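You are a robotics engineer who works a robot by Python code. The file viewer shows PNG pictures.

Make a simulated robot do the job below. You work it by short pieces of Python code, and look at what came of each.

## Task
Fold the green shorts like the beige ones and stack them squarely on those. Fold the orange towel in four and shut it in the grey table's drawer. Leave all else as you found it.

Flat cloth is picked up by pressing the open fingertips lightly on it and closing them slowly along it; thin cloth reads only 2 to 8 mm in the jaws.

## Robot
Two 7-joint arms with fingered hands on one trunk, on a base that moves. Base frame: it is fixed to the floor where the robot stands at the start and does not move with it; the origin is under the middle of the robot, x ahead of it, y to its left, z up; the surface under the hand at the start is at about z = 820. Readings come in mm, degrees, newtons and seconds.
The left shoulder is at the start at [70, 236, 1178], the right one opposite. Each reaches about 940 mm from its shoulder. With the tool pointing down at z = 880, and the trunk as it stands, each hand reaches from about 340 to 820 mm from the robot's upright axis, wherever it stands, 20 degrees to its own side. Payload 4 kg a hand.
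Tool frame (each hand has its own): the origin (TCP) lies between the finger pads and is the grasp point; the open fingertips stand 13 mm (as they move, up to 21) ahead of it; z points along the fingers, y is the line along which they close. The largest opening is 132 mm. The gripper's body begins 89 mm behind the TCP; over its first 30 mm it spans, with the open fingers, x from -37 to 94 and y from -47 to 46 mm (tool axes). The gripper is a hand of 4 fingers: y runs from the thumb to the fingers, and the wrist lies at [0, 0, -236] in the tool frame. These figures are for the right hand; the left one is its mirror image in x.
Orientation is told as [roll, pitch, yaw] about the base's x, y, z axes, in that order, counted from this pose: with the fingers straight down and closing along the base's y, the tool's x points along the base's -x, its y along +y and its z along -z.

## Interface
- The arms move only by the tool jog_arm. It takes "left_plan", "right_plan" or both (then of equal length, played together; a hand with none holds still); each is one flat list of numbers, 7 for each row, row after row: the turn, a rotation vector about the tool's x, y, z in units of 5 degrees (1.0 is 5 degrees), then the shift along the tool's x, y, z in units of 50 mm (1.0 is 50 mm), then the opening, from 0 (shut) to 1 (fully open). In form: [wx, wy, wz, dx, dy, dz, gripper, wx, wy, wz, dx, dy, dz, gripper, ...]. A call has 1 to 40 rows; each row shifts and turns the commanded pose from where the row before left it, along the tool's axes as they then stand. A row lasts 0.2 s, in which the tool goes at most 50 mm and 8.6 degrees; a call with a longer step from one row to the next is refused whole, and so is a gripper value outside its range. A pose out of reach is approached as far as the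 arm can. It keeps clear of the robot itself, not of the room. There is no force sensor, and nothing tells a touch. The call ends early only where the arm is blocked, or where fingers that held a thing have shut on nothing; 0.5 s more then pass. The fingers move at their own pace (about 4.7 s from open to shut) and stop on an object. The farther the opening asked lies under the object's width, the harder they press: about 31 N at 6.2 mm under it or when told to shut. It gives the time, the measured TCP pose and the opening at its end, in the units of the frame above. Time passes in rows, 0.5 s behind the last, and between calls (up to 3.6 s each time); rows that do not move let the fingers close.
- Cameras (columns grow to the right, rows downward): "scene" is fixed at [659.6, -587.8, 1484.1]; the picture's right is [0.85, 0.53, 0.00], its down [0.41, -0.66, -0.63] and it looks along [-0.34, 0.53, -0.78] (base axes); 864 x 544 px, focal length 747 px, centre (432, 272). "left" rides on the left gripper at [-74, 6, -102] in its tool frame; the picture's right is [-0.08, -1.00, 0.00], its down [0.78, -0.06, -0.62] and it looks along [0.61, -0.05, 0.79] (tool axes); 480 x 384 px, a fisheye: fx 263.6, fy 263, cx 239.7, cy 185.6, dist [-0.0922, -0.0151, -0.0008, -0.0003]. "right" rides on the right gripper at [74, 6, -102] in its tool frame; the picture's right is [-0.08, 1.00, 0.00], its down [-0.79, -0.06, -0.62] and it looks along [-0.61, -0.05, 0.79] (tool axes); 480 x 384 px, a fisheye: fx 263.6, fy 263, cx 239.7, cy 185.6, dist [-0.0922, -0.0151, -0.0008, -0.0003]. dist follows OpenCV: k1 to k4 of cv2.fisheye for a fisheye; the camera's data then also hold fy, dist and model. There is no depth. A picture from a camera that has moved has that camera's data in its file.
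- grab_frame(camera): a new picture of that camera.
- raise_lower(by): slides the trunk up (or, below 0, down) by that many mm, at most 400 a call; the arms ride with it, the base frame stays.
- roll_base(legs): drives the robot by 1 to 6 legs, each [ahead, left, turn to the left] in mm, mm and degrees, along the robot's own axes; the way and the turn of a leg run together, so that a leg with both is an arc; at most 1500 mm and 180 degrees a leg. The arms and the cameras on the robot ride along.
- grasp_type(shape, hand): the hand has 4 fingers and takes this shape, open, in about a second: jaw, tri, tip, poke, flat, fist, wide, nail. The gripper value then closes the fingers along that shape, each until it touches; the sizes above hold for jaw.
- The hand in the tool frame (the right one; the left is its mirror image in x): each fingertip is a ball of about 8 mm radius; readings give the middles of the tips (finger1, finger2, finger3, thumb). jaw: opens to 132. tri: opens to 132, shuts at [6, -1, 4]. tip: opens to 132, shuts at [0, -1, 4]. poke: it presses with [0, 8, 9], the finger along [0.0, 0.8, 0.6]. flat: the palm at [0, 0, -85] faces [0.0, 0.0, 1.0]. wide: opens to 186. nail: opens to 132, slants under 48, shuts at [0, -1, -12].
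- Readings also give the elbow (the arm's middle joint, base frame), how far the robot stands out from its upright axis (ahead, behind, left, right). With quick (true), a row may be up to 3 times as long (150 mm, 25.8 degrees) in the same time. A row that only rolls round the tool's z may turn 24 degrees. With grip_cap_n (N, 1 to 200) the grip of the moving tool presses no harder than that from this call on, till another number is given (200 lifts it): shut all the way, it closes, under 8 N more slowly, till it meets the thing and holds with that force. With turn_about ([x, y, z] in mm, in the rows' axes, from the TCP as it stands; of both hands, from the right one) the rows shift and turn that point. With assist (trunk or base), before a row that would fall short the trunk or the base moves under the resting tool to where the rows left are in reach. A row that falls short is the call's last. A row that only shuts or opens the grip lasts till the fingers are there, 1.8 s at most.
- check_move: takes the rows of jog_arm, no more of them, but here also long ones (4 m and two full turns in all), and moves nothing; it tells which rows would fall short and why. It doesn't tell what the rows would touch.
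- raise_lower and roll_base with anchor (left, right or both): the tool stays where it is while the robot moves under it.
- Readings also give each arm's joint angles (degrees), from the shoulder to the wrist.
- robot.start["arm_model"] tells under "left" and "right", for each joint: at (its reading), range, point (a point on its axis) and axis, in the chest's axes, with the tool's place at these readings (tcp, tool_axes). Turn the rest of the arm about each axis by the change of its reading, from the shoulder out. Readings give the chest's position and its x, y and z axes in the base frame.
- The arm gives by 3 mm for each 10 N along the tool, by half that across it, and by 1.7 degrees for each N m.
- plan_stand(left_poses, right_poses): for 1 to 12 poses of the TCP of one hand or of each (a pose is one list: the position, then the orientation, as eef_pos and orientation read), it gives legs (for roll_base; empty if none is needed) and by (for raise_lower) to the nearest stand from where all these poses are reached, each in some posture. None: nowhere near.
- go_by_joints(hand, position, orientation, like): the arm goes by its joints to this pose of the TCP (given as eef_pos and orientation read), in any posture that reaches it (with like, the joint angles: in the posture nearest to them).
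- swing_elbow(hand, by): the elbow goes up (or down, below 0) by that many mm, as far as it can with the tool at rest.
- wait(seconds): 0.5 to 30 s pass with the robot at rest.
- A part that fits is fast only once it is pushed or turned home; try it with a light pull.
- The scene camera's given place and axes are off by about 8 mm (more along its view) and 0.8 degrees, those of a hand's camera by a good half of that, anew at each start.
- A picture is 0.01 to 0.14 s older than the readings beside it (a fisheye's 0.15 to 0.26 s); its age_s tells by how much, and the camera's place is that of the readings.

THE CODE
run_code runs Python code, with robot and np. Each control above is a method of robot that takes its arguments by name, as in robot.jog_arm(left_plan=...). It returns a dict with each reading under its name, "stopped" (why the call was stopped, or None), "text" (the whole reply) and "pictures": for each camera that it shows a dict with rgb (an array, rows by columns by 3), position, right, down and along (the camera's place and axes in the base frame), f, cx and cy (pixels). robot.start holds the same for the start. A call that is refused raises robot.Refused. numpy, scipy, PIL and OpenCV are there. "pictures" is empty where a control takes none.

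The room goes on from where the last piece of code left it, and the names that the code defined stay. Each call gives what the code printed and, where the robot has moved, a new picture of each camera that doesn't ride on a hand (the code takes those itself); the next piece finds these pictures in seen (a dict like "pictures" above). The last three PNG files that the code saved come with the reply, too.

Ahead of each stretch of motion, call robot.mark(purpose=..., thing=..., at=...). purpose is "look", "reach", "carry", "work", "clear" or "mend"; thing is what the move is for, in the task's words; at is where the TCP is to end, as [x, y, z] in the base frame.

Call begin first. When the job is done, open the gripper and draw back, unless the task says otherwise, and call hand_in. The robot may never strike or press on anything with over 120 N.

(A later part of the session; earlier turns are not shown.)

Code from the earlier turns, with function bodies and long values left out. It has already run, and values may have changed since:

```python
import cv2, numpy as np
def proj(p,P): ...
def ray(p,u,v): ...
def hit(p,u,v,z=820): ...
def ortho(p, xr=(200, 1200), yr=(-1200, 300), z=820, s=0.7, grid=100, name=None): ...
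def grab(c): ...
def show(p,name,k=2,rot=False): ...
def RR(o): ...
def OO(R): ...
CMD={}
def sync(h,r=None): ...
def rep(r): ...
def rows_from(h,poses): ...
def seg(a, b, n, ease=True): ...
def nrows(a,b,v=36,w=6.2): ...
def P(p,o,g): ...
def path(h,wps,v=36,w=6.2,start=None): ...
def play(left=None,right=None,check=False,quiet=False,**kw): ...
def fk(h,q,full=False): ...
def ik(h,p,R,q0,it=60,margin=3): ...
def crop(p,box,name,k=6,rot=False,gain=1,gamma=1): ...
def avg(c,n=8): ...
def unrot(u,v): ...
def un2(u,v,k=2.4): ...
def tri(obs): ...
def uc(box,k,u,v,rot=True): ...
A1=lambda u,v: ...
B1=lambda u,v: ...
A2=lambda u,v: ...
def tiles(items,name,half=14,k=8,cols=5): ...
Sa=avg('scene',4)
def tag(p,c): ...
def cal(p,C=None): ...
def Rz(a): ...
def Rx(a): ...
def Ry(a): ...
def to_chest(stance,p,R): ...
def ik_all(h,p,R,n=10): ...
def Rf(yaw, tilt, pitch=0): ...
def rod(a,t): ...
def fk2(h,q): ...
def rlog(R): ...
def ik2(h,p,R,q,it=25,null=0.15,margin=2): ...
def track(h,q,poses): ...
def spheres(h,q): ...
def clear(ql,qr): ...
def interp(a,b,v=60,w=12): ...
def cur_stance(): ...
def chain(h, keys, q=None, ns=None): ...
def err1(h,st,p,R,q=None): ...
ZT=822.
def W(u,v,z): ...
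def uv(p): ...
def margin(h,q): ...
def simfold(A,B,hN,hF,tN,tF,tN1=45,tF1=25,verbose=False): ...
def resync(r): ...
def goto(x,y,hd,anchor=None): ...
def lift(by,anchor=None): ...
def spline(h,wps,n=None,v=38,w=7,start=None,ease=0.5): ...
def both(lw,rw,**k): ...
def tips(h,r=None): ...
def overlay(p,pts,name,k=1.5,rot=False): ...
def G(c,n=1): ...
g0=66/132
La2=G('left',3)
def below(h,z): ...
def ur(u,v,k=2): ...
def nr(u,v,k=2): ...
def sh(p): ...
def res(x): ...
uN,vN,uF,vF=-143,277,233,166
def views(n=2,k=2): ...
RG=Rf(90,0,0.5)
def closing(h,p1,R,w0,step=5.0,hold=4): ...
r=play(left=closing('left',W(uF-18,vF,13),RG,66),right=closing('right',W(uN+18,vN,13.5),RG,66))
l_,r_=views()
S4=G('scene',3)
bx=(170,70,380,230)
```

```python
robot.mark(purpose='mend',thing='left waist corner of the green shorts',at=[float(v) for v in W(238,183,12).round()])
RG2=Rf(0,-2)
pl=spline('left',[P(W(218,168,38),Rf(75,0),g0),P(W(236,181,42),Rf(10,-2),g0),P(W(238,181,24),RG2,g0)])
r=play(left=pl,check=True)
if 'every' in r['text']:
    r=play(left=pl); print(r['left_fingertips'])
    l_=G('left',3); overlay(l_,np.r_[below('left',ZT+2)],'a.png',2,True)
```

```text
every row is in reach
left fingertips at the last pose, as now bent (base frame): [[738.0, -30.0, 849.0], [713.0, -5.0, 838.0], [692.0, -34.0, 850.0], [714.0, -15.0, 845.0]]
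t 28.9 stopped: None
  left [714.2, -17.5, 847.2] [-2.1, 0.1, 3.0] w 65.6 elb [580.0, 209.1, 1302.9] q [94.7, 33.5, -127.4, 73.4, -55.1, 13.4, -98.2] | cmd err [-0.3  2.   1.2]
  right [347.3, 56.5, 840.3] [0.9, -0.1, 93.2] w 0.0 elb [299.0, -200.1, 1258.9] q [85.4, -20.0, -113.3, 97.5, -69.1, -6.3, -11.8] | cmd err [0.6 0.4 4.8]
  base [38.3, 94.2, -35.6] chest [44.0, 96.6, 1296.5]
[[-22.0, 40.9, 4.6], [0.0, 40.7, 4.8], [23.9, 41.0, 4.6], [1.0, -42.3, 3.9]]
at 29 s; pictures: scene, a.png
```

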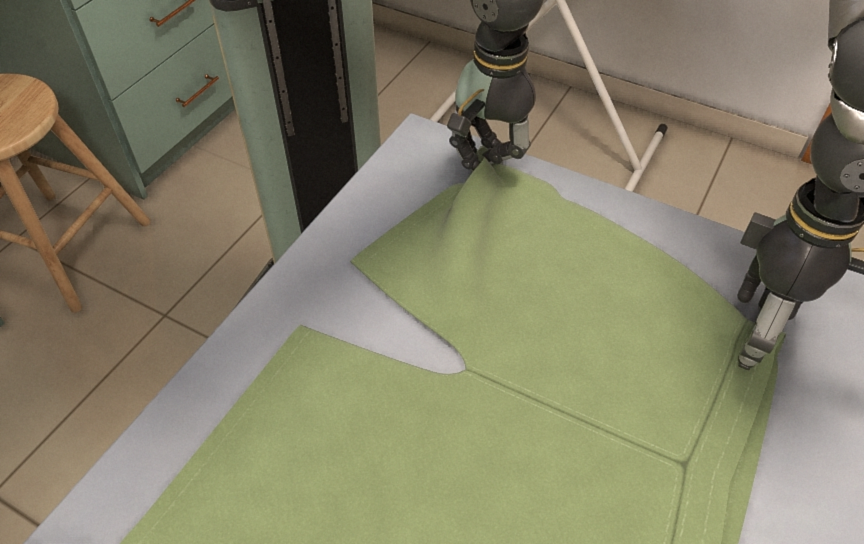

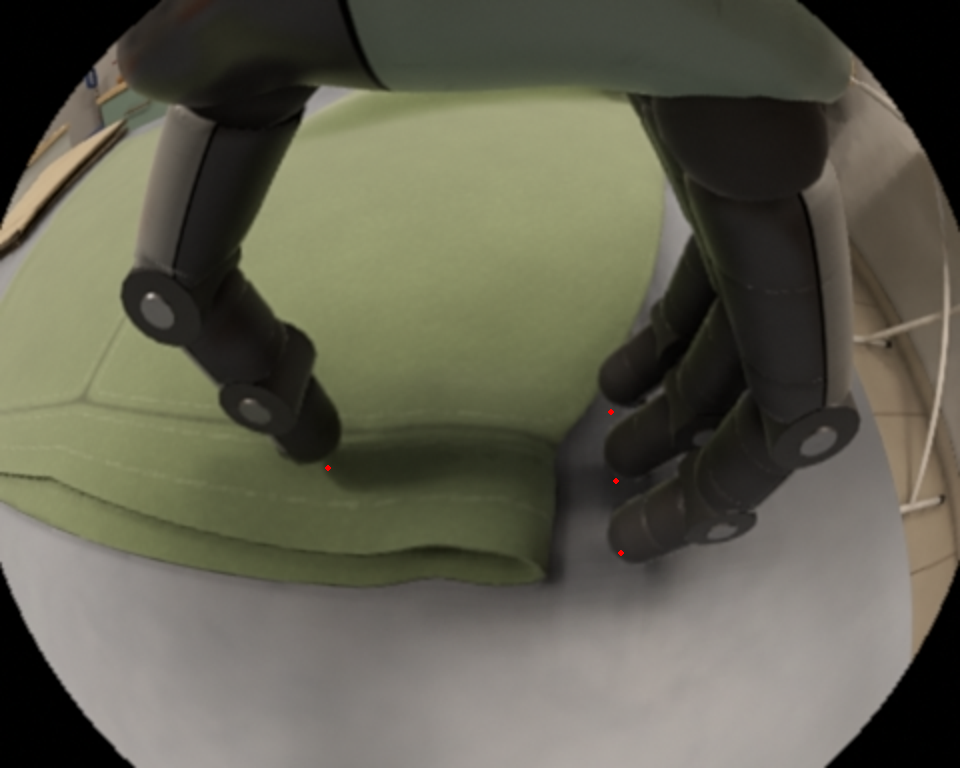

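```python
r=play(left=[P(W(238,178,18),RG2,g0),P(W(238,177,13),RG2,g0),P(W(238,177,11.5),RG2,g0)],quiet=True)
print(r['left_eef_pos'],r['left_orientation'],r['left_fingertips'])
r=play(left=closing('left',W(238,157,11.5),RG2,66))
print(r['left_fingertips'],r['right_fingertips'])
l_,r_=views()
```

```text
[714.6, -21.0, 837.2] [-2.0, 0.0, 3.2] [[-22.0, 40.9, 4.6], [0.0, 40.7, 4.8], [23.9, 41.0, 4.6], [1.0, -42.3, 3.9]]
t 33.4 stopped: None
  left [715.5, -41.5, 836.8] [-2.0, 0.0, 3.1] w 5.3 elb [575.9, 182.2, 1290.9] q [92.4, 29.0, -127.0, 67.8, -54.8, 14.9, -98.1] | cmd err [-0.4  2.   3.3]
  right [347.3, 56.6, 840.4] [0.9, 0.0, 93.1] w 0.0 elb [299.0, -200.1, 1258.9] q [85.4, -20.0, -113.3, 97.4, -69.1, -6.3, -11.8] | cmd err [0.6 0.5 4.9]
  base [38.4, 94.2, -35.6] chest [43.1, 97.0, 1296.6]
[[-21.9, -3.4, -1.2], [-0.4, 16.5, 6.5], [22.8, 3.6, 2.2], [0.5, 2.5, -4.9]] [[22.9, -2.3, 0.6], [0.2, 17.0, 6.5], [-22.8, -7.6, -1.2], [-0.1, 1.9, -2.0]]
at 33 s; pictures: scene, v.png
```

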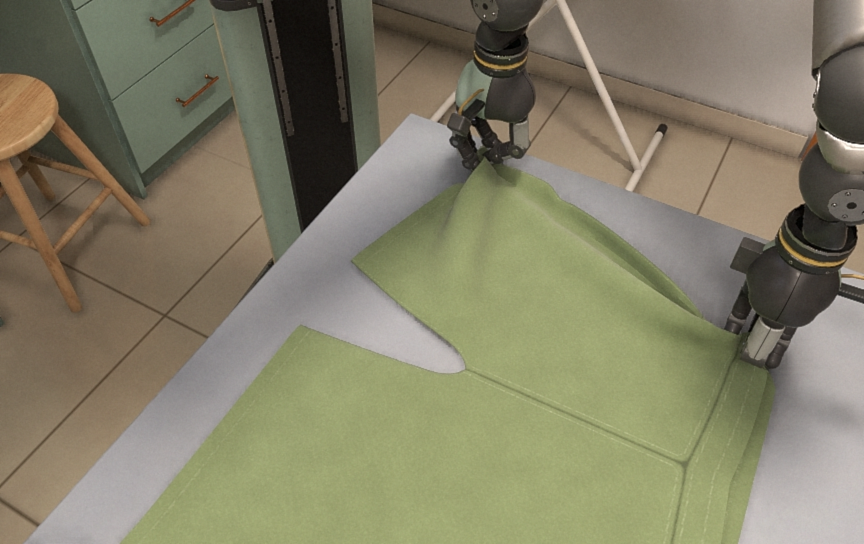

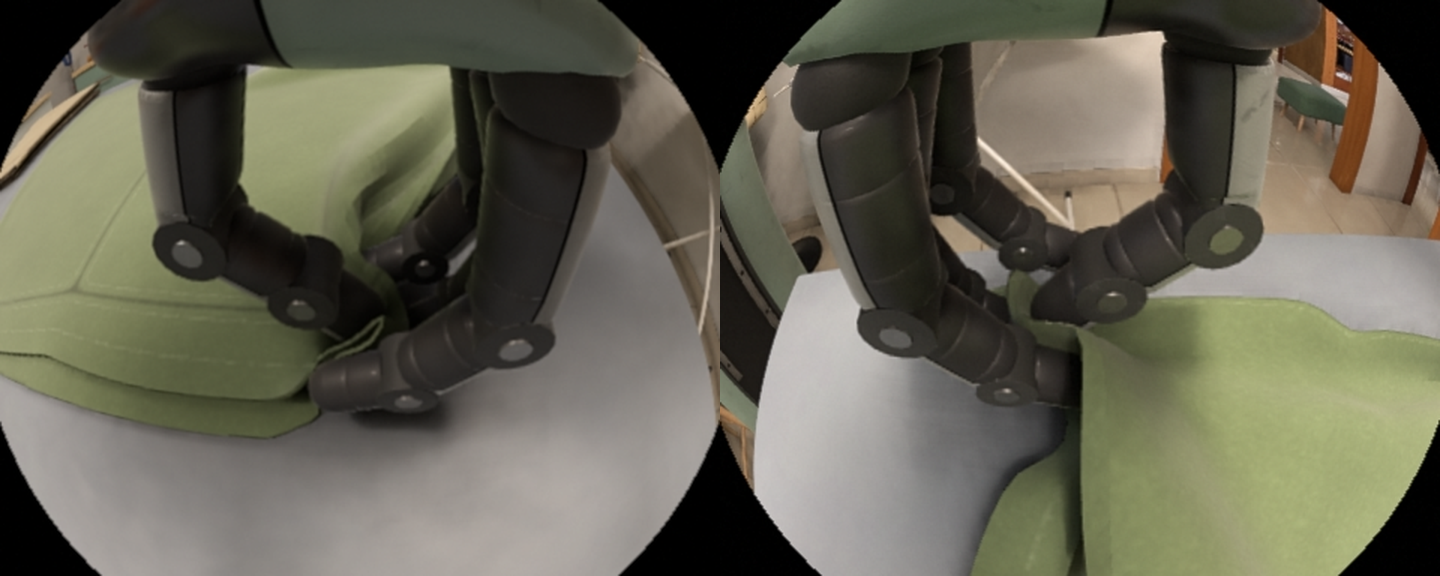

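```python
robot.mark(purpose='work',thing='fold the green shorts lengthwise',at=[float(v) for v in W(-168,0,235).round()])
lw=[P(W(246,140,55),Rf(0,-4),0),P(W(252,85,120),Rf(0,-8),0),P(W(254,5,155),Rf(0,-10),0)]
rw=[P(W(-150,255,75),Rf(90,3),0),P(W(-163,150,185),Rf(90,15),0),P(W(-168,10,240),Rf(90,30),0)]
pl=both(lw,rw,v=24); print(len(pl['left']))
r=play(**pl,check=True)
if 'fall short' not in r['text']:
    r=play(**pl); print(r['left_fingertips'],r['right_fingertips']); l_,r_=views()
```

```text
16
every row is in reach
left fingertips at the last pose, as now bent (base frame): [[763.0, -194.0, 979.0], [739.0, -177.0, 969.0], [717.0, -190.0, 975.0], [740.0, -190.0, 982.0]]
right fingertips at the last pose, as now bent (base frame): [[322.0, -232.0, 1052.0], [302.0, -210.0, 1058.0], [325.0, -193.0, 1076.0], [317.0, -214.0, 1066.0]]
t 37.1 stopped: None
  left [734.3, -195.8, 978.6] [-9.8, 0.7, 2.9] w 2.4 elb [536.9, 80.0, 1338.8] q [99.6, 11.1, -124.8, 44.4, -61.4, 32.7, -100.4] | cmd err [-6.  -1.5  1.6]
  right [322.5, -213.8, 1063.9] [-0.5, -29.9, 93.4] w 0.0 elb [49.0, -467.8, 1344.2] q [100.1, 43.8, -94.4, 114.8, -70.8, 31.9, -51.8] | cmd err [ 3.8 -0.9  1.9]
  base [38.3, 94.1, -35.6] chest [43.5, 93.5, 1298.2]
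[[-22.7, -4.8, -2.1], [0.5, 16.6, 7.6], [23.0, 2.9, 1.8], [0.1, 2.4, -2.9]] [[22.9, -7.1, -1.0], [-0.2, 15.0, 8.3], [-22.9, -7.9, -2.0], [-1.0, 1.0, 0.1]]
at 37 s; pictures: scene, v.png
```

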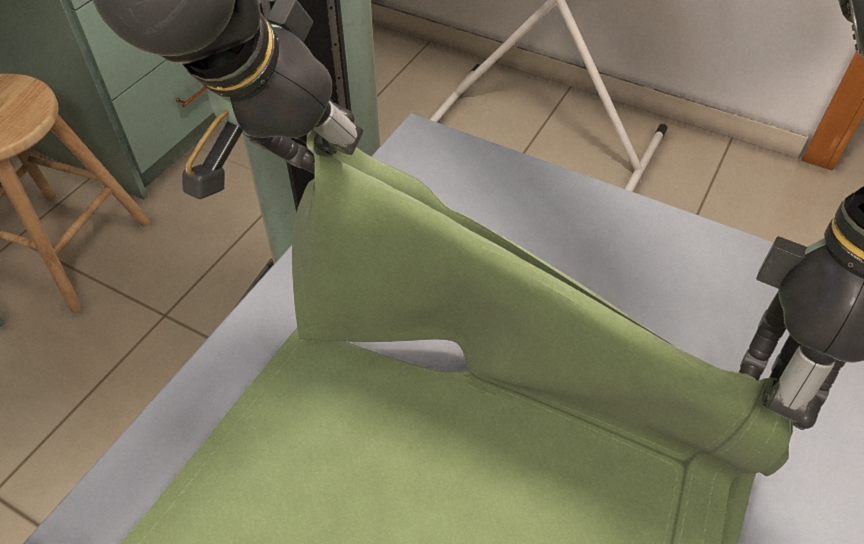

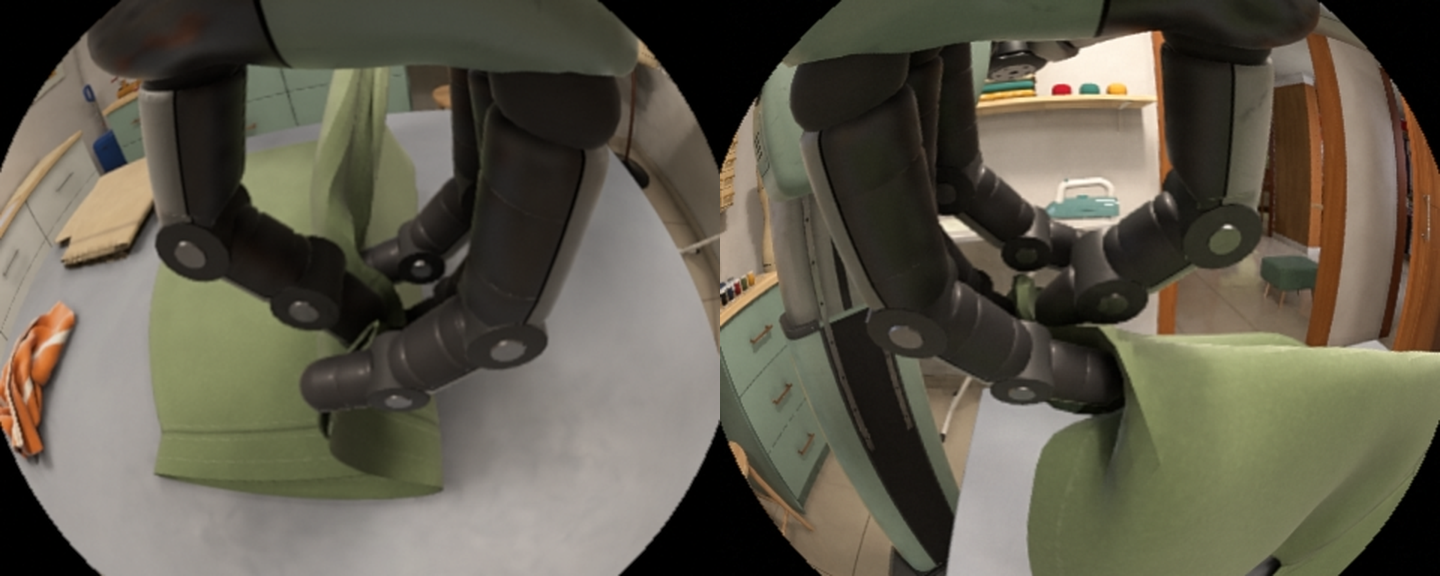

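```python
r=play(left=[P(W(250,-3,155),Rf(0,-10),0),P(W(246,-10,155),Rf(0,-10),0)],right=[P(W(-161,0,238),Rf(90,30),0),P(W(-154,-12,235),Rf(90,31),0)])
A=cur_stance(); B=(80,-300,-35,A[3])
for h,R1_,p1 in [('left',Rf(0,25),W(244,-172,28)),('right',Rf(90,45),W(-155,-280,30))]:
    ks=[(tuple(np.array(A)+(np.array(B)-A)*s),CMD[h][0],CMD[h][1]) for s in [.25,.5,.75,1]]+[(B,p1,R1_)]
    for q,e,e2 in chain(h,ks): print(h,q.round(),round(e),round(e2))
```

```text
t 40.0 stopped: None
  left [731.4, -210.5, 977.3] [-9.8, 0.2, 3.2] w 2.2 elb [528.0, 65.2, 1333.9] q [98.8, 8.1, -125.8, 40.9, -61.1, 33.8, -99.9] | cmd err [-1.8 -0.7  0.3]
  right [334.0, -234.6, 1058.8] [-0.4, -31.1, 93.3] w 0.0 elb [52.0, -467.1, 1345.9] q [100.7, 43.2, -97.2, 109.4, -70.8, 34.1, -57.0] | cmd err [ 0.1 -0.5  1.8]
  base [38.4, 94.1, -35.6] chest [43.5, 93.3, 1298.6]
left [ 102.   29. -117.   68.  -63.   19.  -99.] 0 0
left [ 104.   46. -116.   85.  -65.   13. -101.] 0 0
left [ 106.   61. -116.   96.  -68.   10. -107.] 0 0
left [ 108.   76. -115.  101.  -74.    8. -117.] 0 0
left [  86.   10. -132.   43.  -82.   20. -110.] 1 0
right [ 99.  38. -95. 120. -63.  28. -39.] 0 0
right [ 97.  27. -92. 127. -58.  20. -22.] 0 0
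right [ 97.  12. -90. 127. -56.  12.  -8.] 0 0
right [ 97.  -5. -90. 123. -54.   6.   2.] 0 0
right [  75.   36. -109.  104.  -44.   22.  -62.] 0 0
at 40 s; pictures: scene
```

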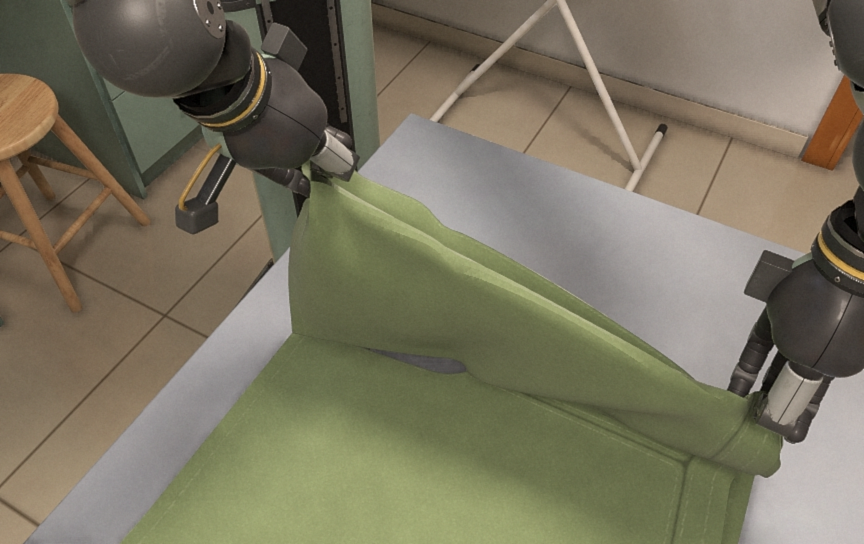

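```python
keep={h:list(CMD[h]) for h in CMD}
r=goto(68,-345,-35.6,anchor='both')
for h in CMD: print(h,np.array(r[h+'_eef_pos'])-keep[h][0])
l_,r_=views()
```

```text
t 50.3 stopped: None
  left [722.2, -208.3, 978.1] [-10.0, 0.2, 3.1] w 2.2 elb [512.0, 41.0, 1320.0] q [118.6, 81.9, -124.1, 99.9, -75.3, 8.4, -123.4] | cmd err [0. 0. 0.]
  right [327.9, -235.1, 1059.3] [-0.3, -30.7, 93.1] w 0.0 elb [310.1, -678.1, 1328.0] q [94.6, -13.2, -86.8, 115.7, -59.2, 3.7, 2.6] | cmd err [0. 0. 0.]
  base [57.4, -344.0, -35.4] chest [63.5, -342.3, 1299.4]
left [-10.97464304   1.45231741   1.1       ]
right [-6.00998038 -1.02219906  2.3       ]
at 50 s; pictures: scene, v.png
```

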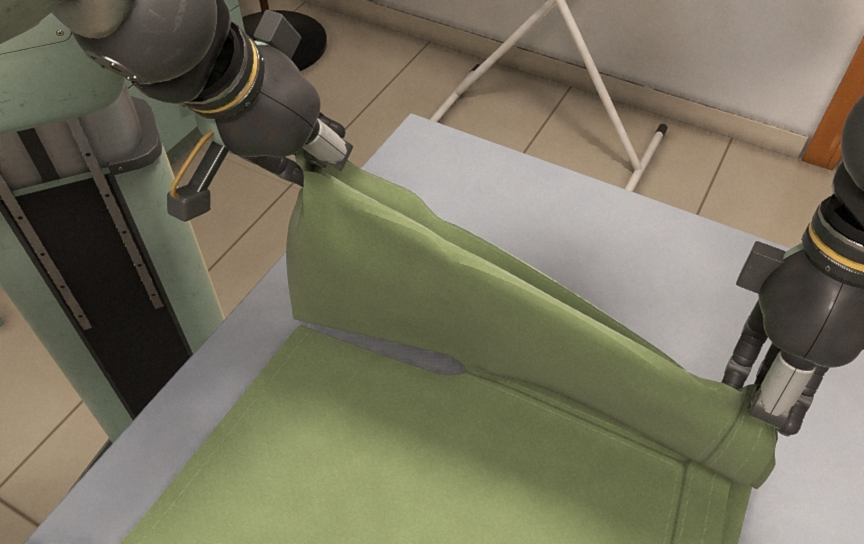

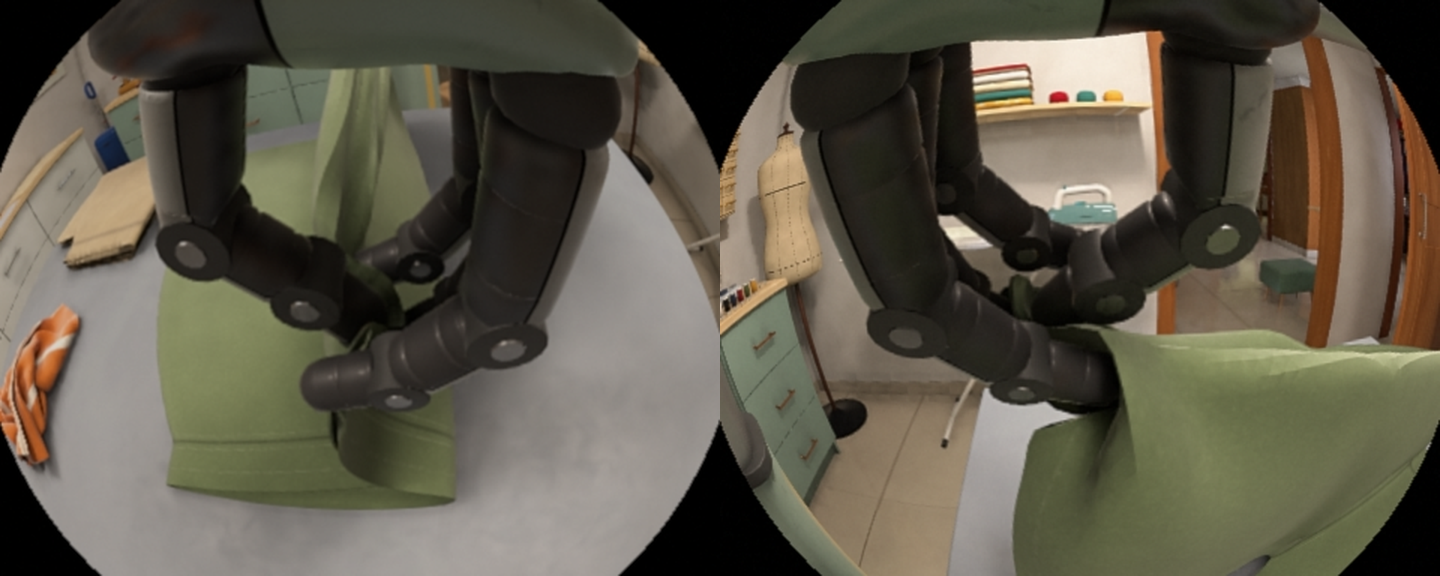

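```python
for nm,q in [('RW',(167,485)),('band',(174,441)),('fold',(456,500))]:
    X=hit(l_,*ur(*q,1.5),828); print(nm,X.round(1),uv(X))
S5=G('scene')
for nm,q in [('RHI',(302,326)),('seam',(684,462)),('crotch',(466,372))]:
    X=hit(S5,*q,826); print(nm,X.round(1),uv(X))
overlay(S5,np.r_[tips('left'),tips('right')],'c.png')
ortho(l_,xr=(180,900),yr=(-950,0),z=826,s=1.1,grid=50,name='b.png')
```

```text
RW [ 777.9 -383.4  828. ] [ 281.  -185.9]
band [ 737.2 -386.8  828. ] [ 240.2 -187. ]
fold [ 756.1 -167.4  828. ] [271.3  31. ]
RHI [ 297.9 -263.8  826. ] [-191.6  -39.6]
seam [ 702.3 -194.   826. ] [216.    7.4]
crotch [ 477.  -218.9  826. ] [-10.3  -4.9]
at 52 s; pictures: c.png, b.png
```

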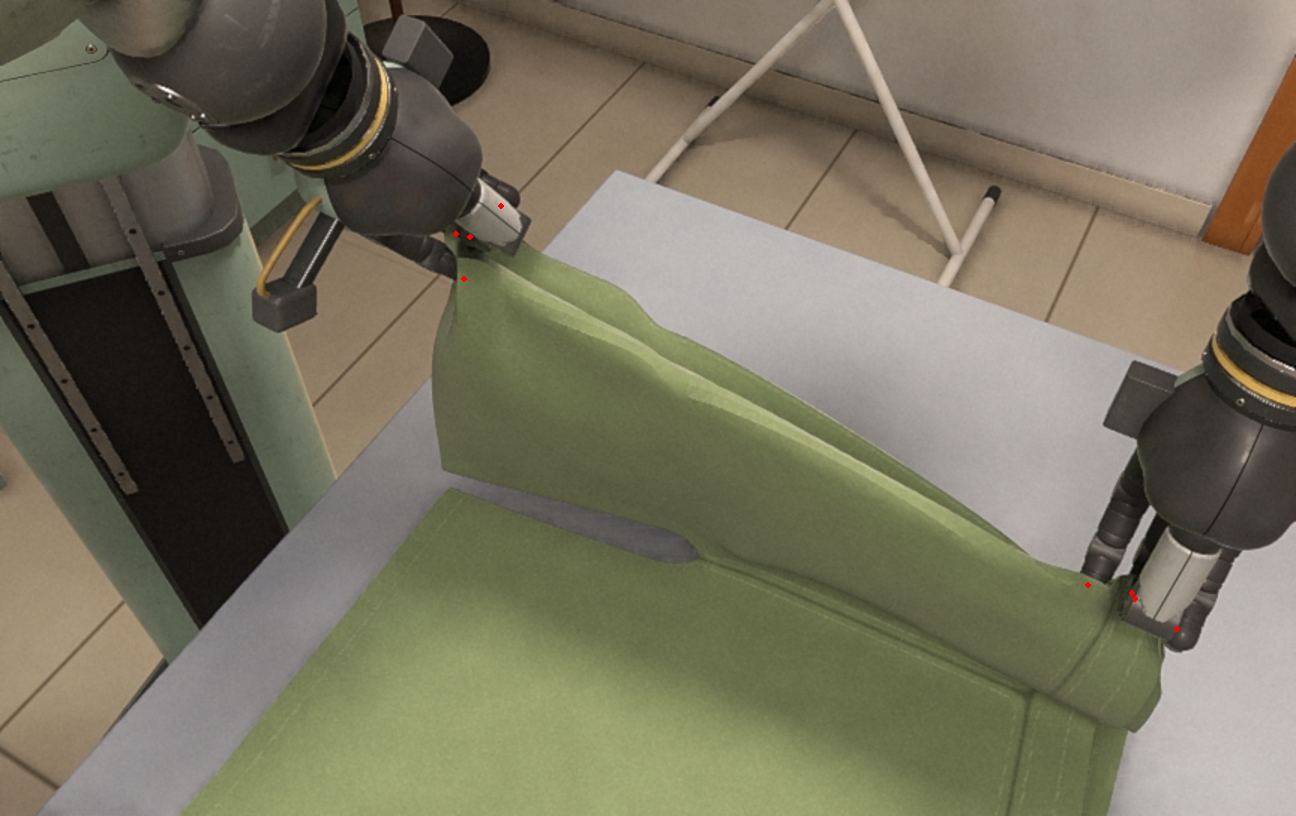

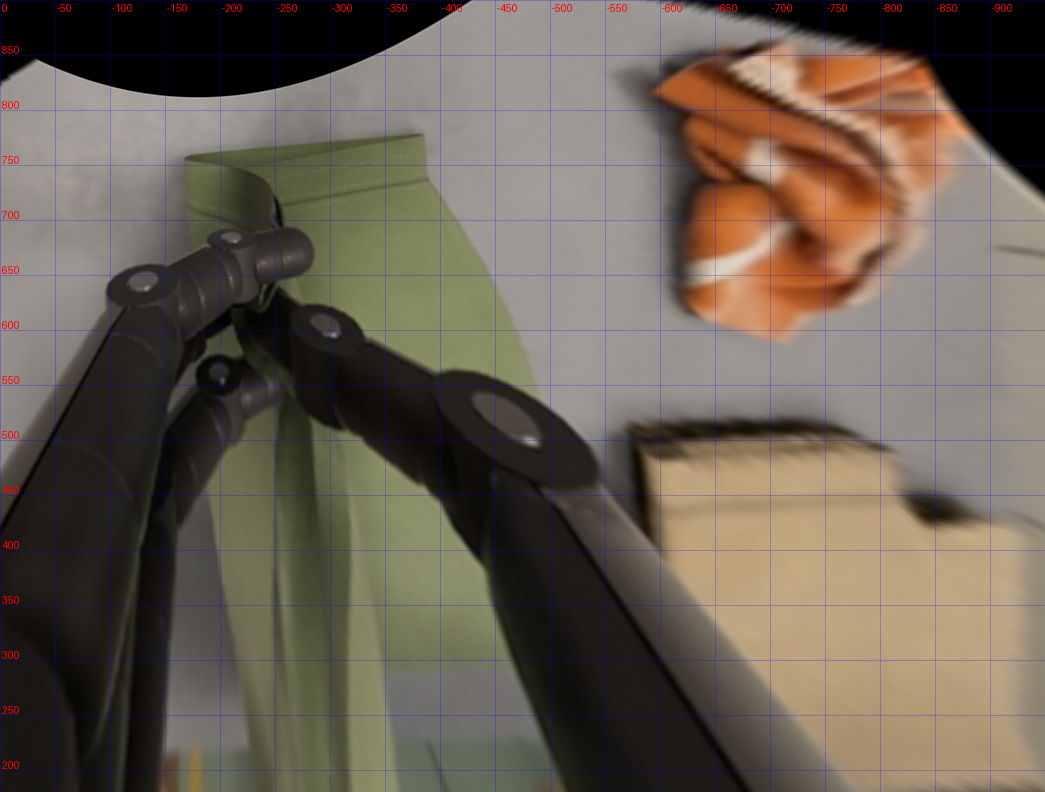

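```python
robot.mark(purpose='work',thing='fold the green shorts lengthwise',at=[float(v) for v in W(-146,-268,36).round()])
lw=[P(W(241,-85,112),Rf(0,8),0),P(W(238,-145,36),Rf(0,24),0)]
rw=[P(W(-153,-160,165),Rf(90,30),0),P(W(-145,-268,38),Rf(90,28),0)]
pl=both(lw,rw,v=22); print(len(pl['left']),[round(np.linalg.norm(a[0]-b[0])) for a,b in zip(pl['left'],pl['right'])])
r=play(**pl,check=True)
if 'fall short' not in r['text']:
    r=play(**pl); print(r['left_fingertips'],r['right_fingertips']); l_,r_=views()
```

```text
16 [404, 404, 404, 405, 405, 405, 405, 404, 404, 403, 403, 402, 402, 402, 402, 402]
every row is in reach
left fingertips at the last pose, as now bent (base frame): [[756.0, -349.0, 857.0], [732.0, -327.0, 858.0], [710.0, -343.0, 857.0], [733.0, -345.0, 861.0]]
right fingertips at the last pose, as now bent (base frame): [[364.0, -509.0, 850.0], [341.0, -486.0, 853.0], [364.0, -469.0, 872.0], [355.0, -490.0, 860.0]]
t 55.6 stopped: None
  left [732.1, -345.7, 857.2] [24.2, 0.1, 3.3] w 1.3 elb [593.0, -270.1, 1288.0] q [91.4, 26.8, -129.1, 63.2, -79.3, 12.0, -105.8] | cmd err [-0.6 -0.7 -0.8]
  right [358.6, -488.3, 860.2] [-0.3, -28.3, 93.3] w 0.0 elb [192.0, -842.2, 1232.8] q [80.2, 20.2, -108.8, 109.7, -50.6, 2.6, -43.1] | cmd err [1.4 0.9 0.2]
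  base [57.4, -343.9, -35.4] chest [63.8, -345.0, 1299.3]
[[-22.9, -6.4, -0.6], [0.5, 16.6, 7.6], [22.9, 1.6, 1.3], [0.1, 3.1, -3.2]] [[23.0, -6.7, -1.1], [-0.2, 15.4, 7.5], [-22.9, -7.9, -2.0], [0.0, 2.8, -2.3]]
at 56 s; pictures: scene, v.png
```

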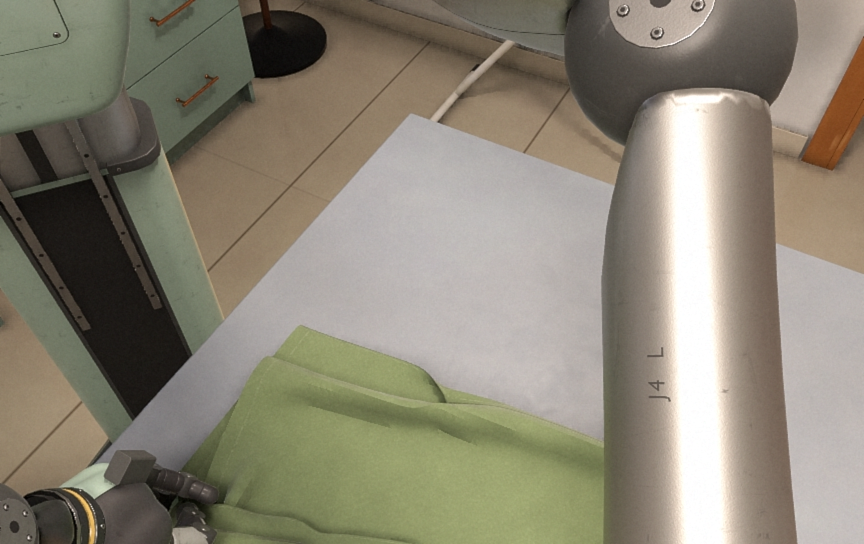

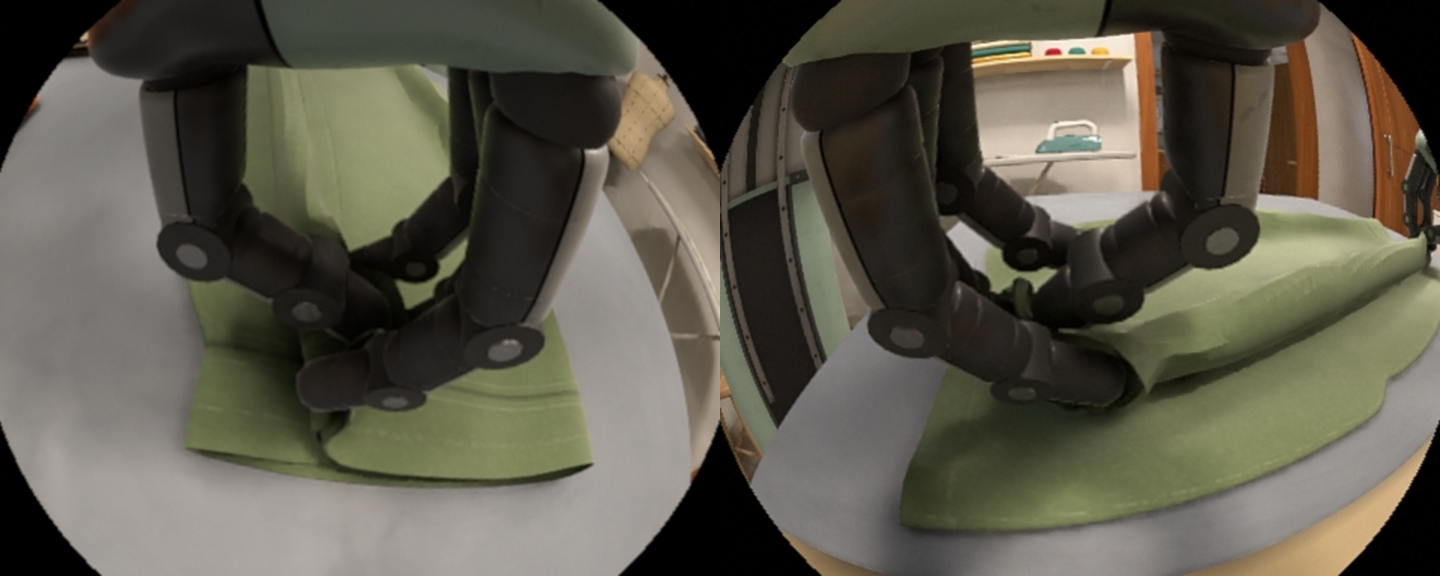

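```python
S6=G('scene',3)
ortho(S6,xr=(200,700),yr=(-620,-120),z=828,s=1.9,grid=50,name='a.png')
crop(r_,(0,60,400,290),'b.png',3,True,gamma=0.7)
crop(l_,(60,40,400,350),'c.png',3,True,gamma=0.7)
```

```text
at 56 s; pictures: a.png, b.png, c.png
```

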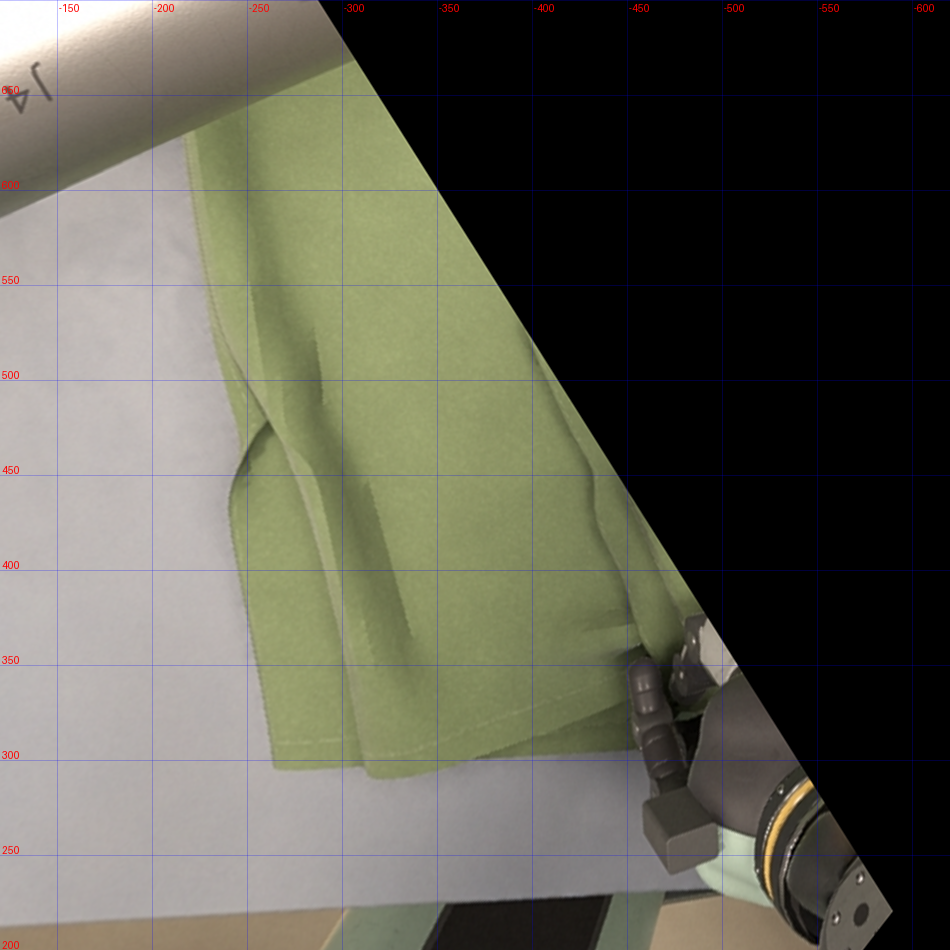

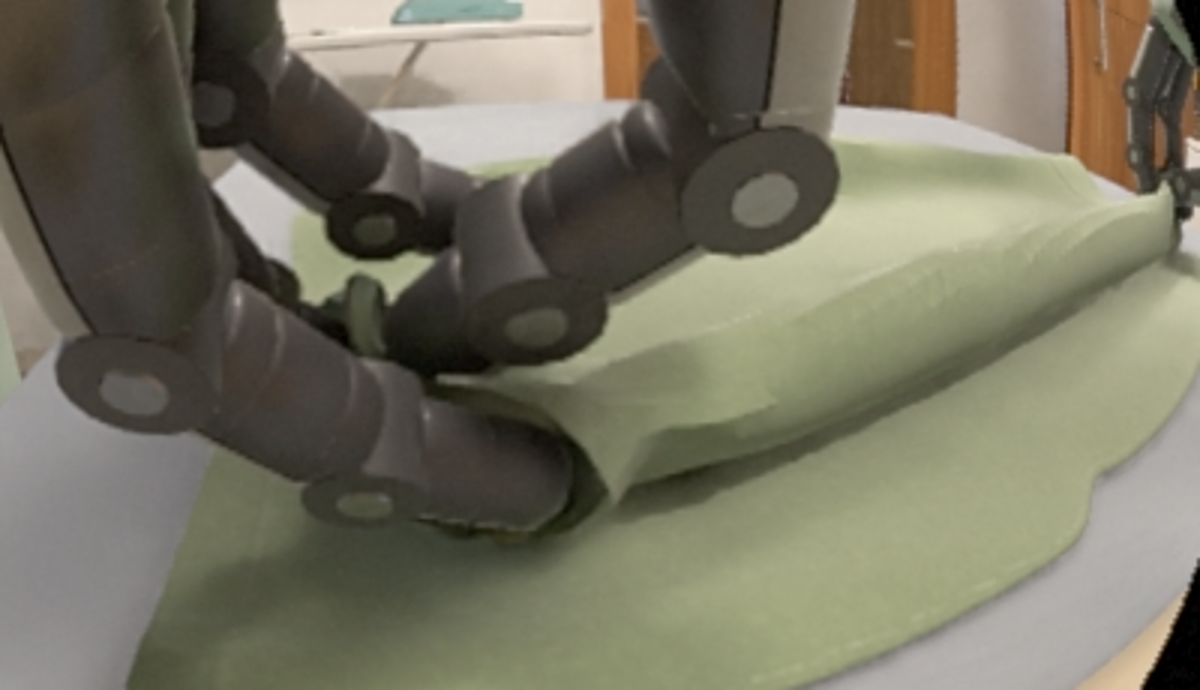

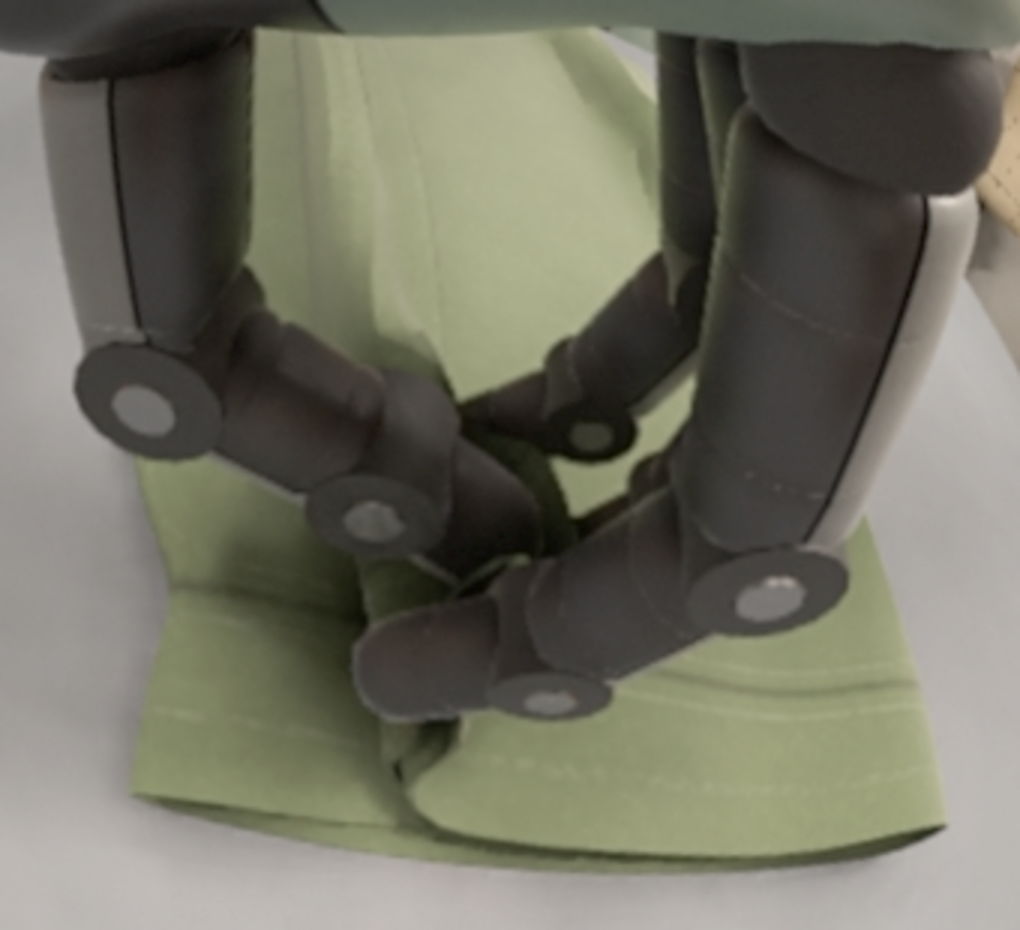

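```python
bx=(60,40,400,350)
for nm,q,z in [('RW',(134,793),829),('curl',(398,790),845),('fold',(945,825),835),('band fold',(918,688),835)]:
    X=hit(l_,*uc(bx,3,*q),z); print(nm,X.round(1),uv(X))
bx=(0,60,400,290)
for nm,q,z in [('RHO',(127,685),826),('RN',(1085,520),826)]:
    X=hit(r_,*uc(bx,3,*q),z); print(nm,X.round(1),uv(X))
for nm,q in [('fold x630',(630,-217)),('fold x500',(500,-241)),('flap inner',(291,-313)),('low inner',(295,-263))]: print(nm,uv(q))
```

```text
RW [ 780.5 -383.8  829. ] [ 283.6 -186.4]
curl [ 770.5 -344.8  845. ] [ 275.7 -146.9]
fold [ 756.9 -186.   835. ] [271.   12.4]
band fold [ 713.3 -194.5  835. ] [227.    6.3]
RHO [ 306.6 -531.1  826. ] [-197.9 -307. ]
RN [ 488.1 -515.5  826. ] [ -15.7 -301.6]
fold x630 [142.6 -11.5]
fold x500 [ 11.4 -28.2]
flap inner [-201.2  -88.4]
low inner [-194.5  -38.7]
at 56 s; pictures: none, as the robot has not moved
```

```python
robot.mark(purpose='mend',thing='lay the green leg on the other leg',at=[float(v) for v in W(-146,-222,38).round()])
lw=[P(W(239,-95,100),Rf(0,18),0),P(W(240,-25,155),Rf(0,12),0)]
rw=[P(W(-148,-150,165),Rf(90,30),0),P(W(-151,-20,245),Rf(90,32),0)]
p1=both(lw,rw,v=30)
a=spline('left',[P(W(240,-80,100),Rf(0,18),0),P(W(240,-138,36),Rf(0,24),0)],n=13,v=22,start=p1['left'][-1])
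b=spline('right',[P(W(-151,-118,145),Rf(90,34),0),P(W(-151,-222,40),Rf(90,32),0)],n=len(a),v=22,start=p1['right'][-1])
a=spline('left',[P(W(240,-80,100),Rf(0,18),0),P(W(240,-138,36),Rf(0,24),0)],n=len(b),v=22,start=p1['left'][-1])
pl=dict(left=p1['left']+a,right=p1['right']+b); print([round(np.linalg.norm(a[0]-b[0])) for a,b in zip(pl['left'],pl['right'])])
r=play(**pl,check=True)
if 'fall short' not in r['text']:
    r=play(**pl); l_,r_=views()
    S6=G('scene',3); ortho(S6,xr=(200,700),yr=(-620,-120),z=828,s=1.5,grid=50,name='a.png')
```

```text
[401, 400, 398, 397, 396, 396, 397, 398, 399, 400, 401, 400, 399, 398, 397, 396, 396, 395, 395, 396, 397, 397, 398, 399, 400]
every row is in reach
left fingertips at the last pose, as now bent (base frame): [[758.0, -342.0, 856.0], [733.0, -320.0, 858.0], [711.0, -337.0, 856.0], [734.0, -336.0, 862.0]]
right fingertips at the last pose, as now bent (base frame): [[356.0, -463.0, 850.0], [332.0, -440.0, 855.0], [355.0, -424.0, 875.0], [345.0, -445.0, 863.0]]
t 60.9 stopped: None
  left [733.9, -339.5, 857.2] [23.9, -0.1, 3.1] w 0.4 elb [594.1, -263.2, 1291.1] q [92.1, 28.0, -129.8, 64.7, -78.4, 11.7, -105.6] | cmd err [-0.4 -1.6 -0.8]
  right [349.4, -442.5, 862.4] [-0.3, -32.1, 93.3] w 0.0 elb [203.3, -828.9, 1219.9] q [78.2, 17.4, -108.9, 111.0, -47.3, 1.3, -40.1] | cmd err [0.8 1.1 0.4]
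  base [57.4, -343.9, -35.4] chest [63.7, -345.2, 1299.0]
at 61 s; pictures: scene, v.png, a.png
```

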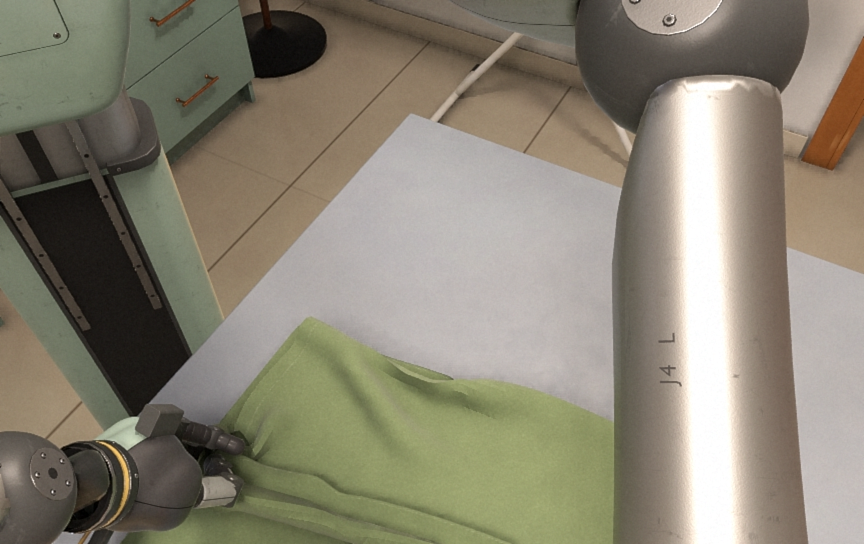

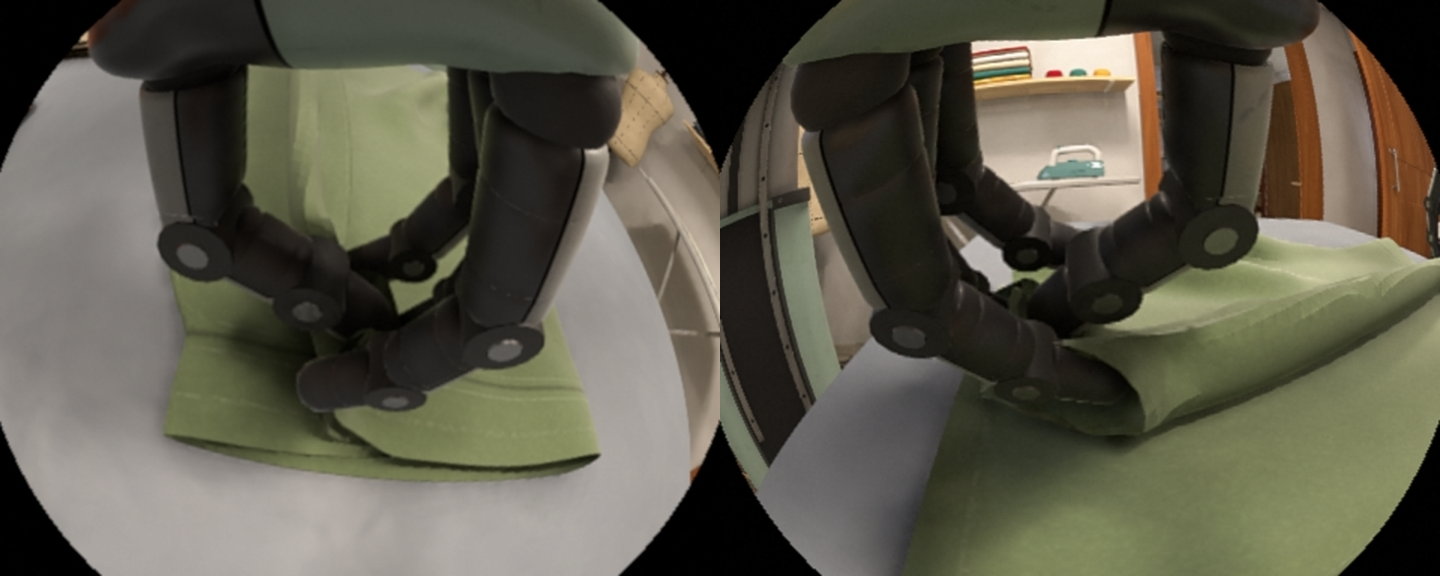

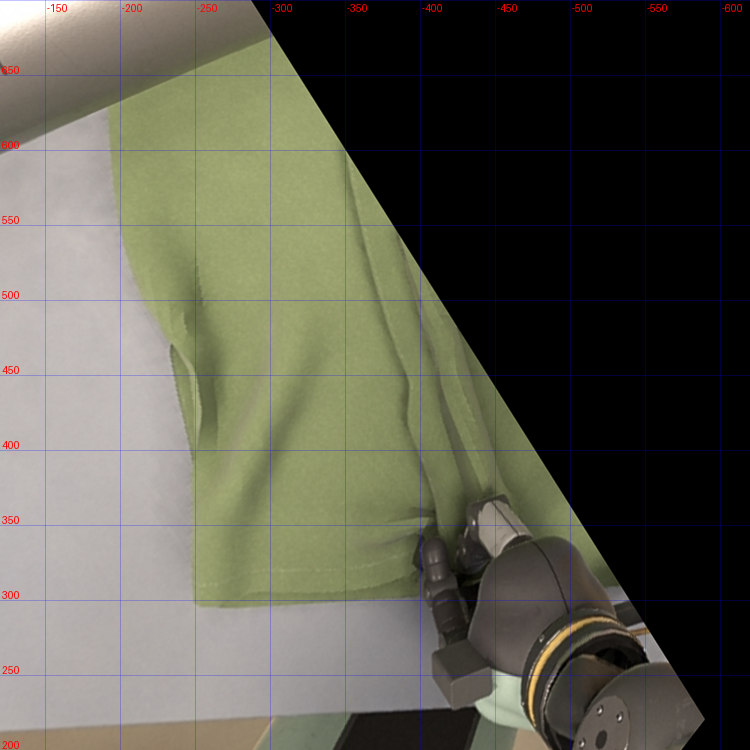

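```python
robot.mark(purpose='clear',thing='green shorts',at=[float(v) for v in W(-165,-310,110).round()])
def lin(h,keys,start=None):
    a=start or tuple(CMD[h]); out=[]
    for b,n in keys: out+=seg(a,b,n,False); a=b
    return out
go=50/132
L=lin('left',[(P(W(240,-145,32),Rf(0,22),0),2),(P(W(243,-170,32),Rf(0,2),go),9),(P(W(245,-235,32),Rf(0,0),go),5),(P(W(240,-245,100),Rf(0,0),go),3)])
R_=lin('right',[(P(W(-153,-236,36),Rf(90,32),0),2),(P(W(-163,-242,36),Rf(90,26),go),9),(P(W(-163,-305,36),Rf(90,15),go),5),(P(W(-170,-320,110),Rf(90,5),go),3)])
r=play(left=L,right=R_,check=True)
if 'fall short' not in r['text']:
    r=play(left=L,right=R_); l_,r_=views()
    S6=G('scene',3); ortho(S6,xr=(200,700),yr=(-620,-120),z=828,s=1.5,grid=50,name='a.png')
```

```text
every row is in reach
left fingertips at the last pose, as now bent (base frame): [[763.0, -449.0, 923.0], [739.0, -428.0, 915.0], [717.0, -446.0, 921.0], [740.0, -442.0, 925.0]]
right fingertips at the last pose, as now bent (base frame): [[344.0, -565.0, 931.0], [318.0, -542.0, 923.0], [342.0, -519.0, 935.0], [332.0, -543.0, 933.0]]
t 65.2 stopped: None
  left [739.8, -443.5, 921.7] [0.1, 0.0, 3.3] w 50.6 elb [600.0, -209.0, 1332.1] q [99.3, 37.2, -119.9, 76.1, -68.0, 12.7, -101.6] | cmd err [-0.5  1.2 -0.3]
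  right [334.9, -542.4, 931.7] [0.1, -5.1, 93.0] w 50.4 elb [226.9, -817.1, 1328.9] q [96.4, 13.4, -107.4, 122.8, -68.5, -1.5, -21.0] | cmd err [-0.2  0.1 -0.3]
  base [57.4, -343.9, -35.4] chest [63.5, -344.0, 1300.0]
at 65 s; pictures: scene, v.png, a.png
```

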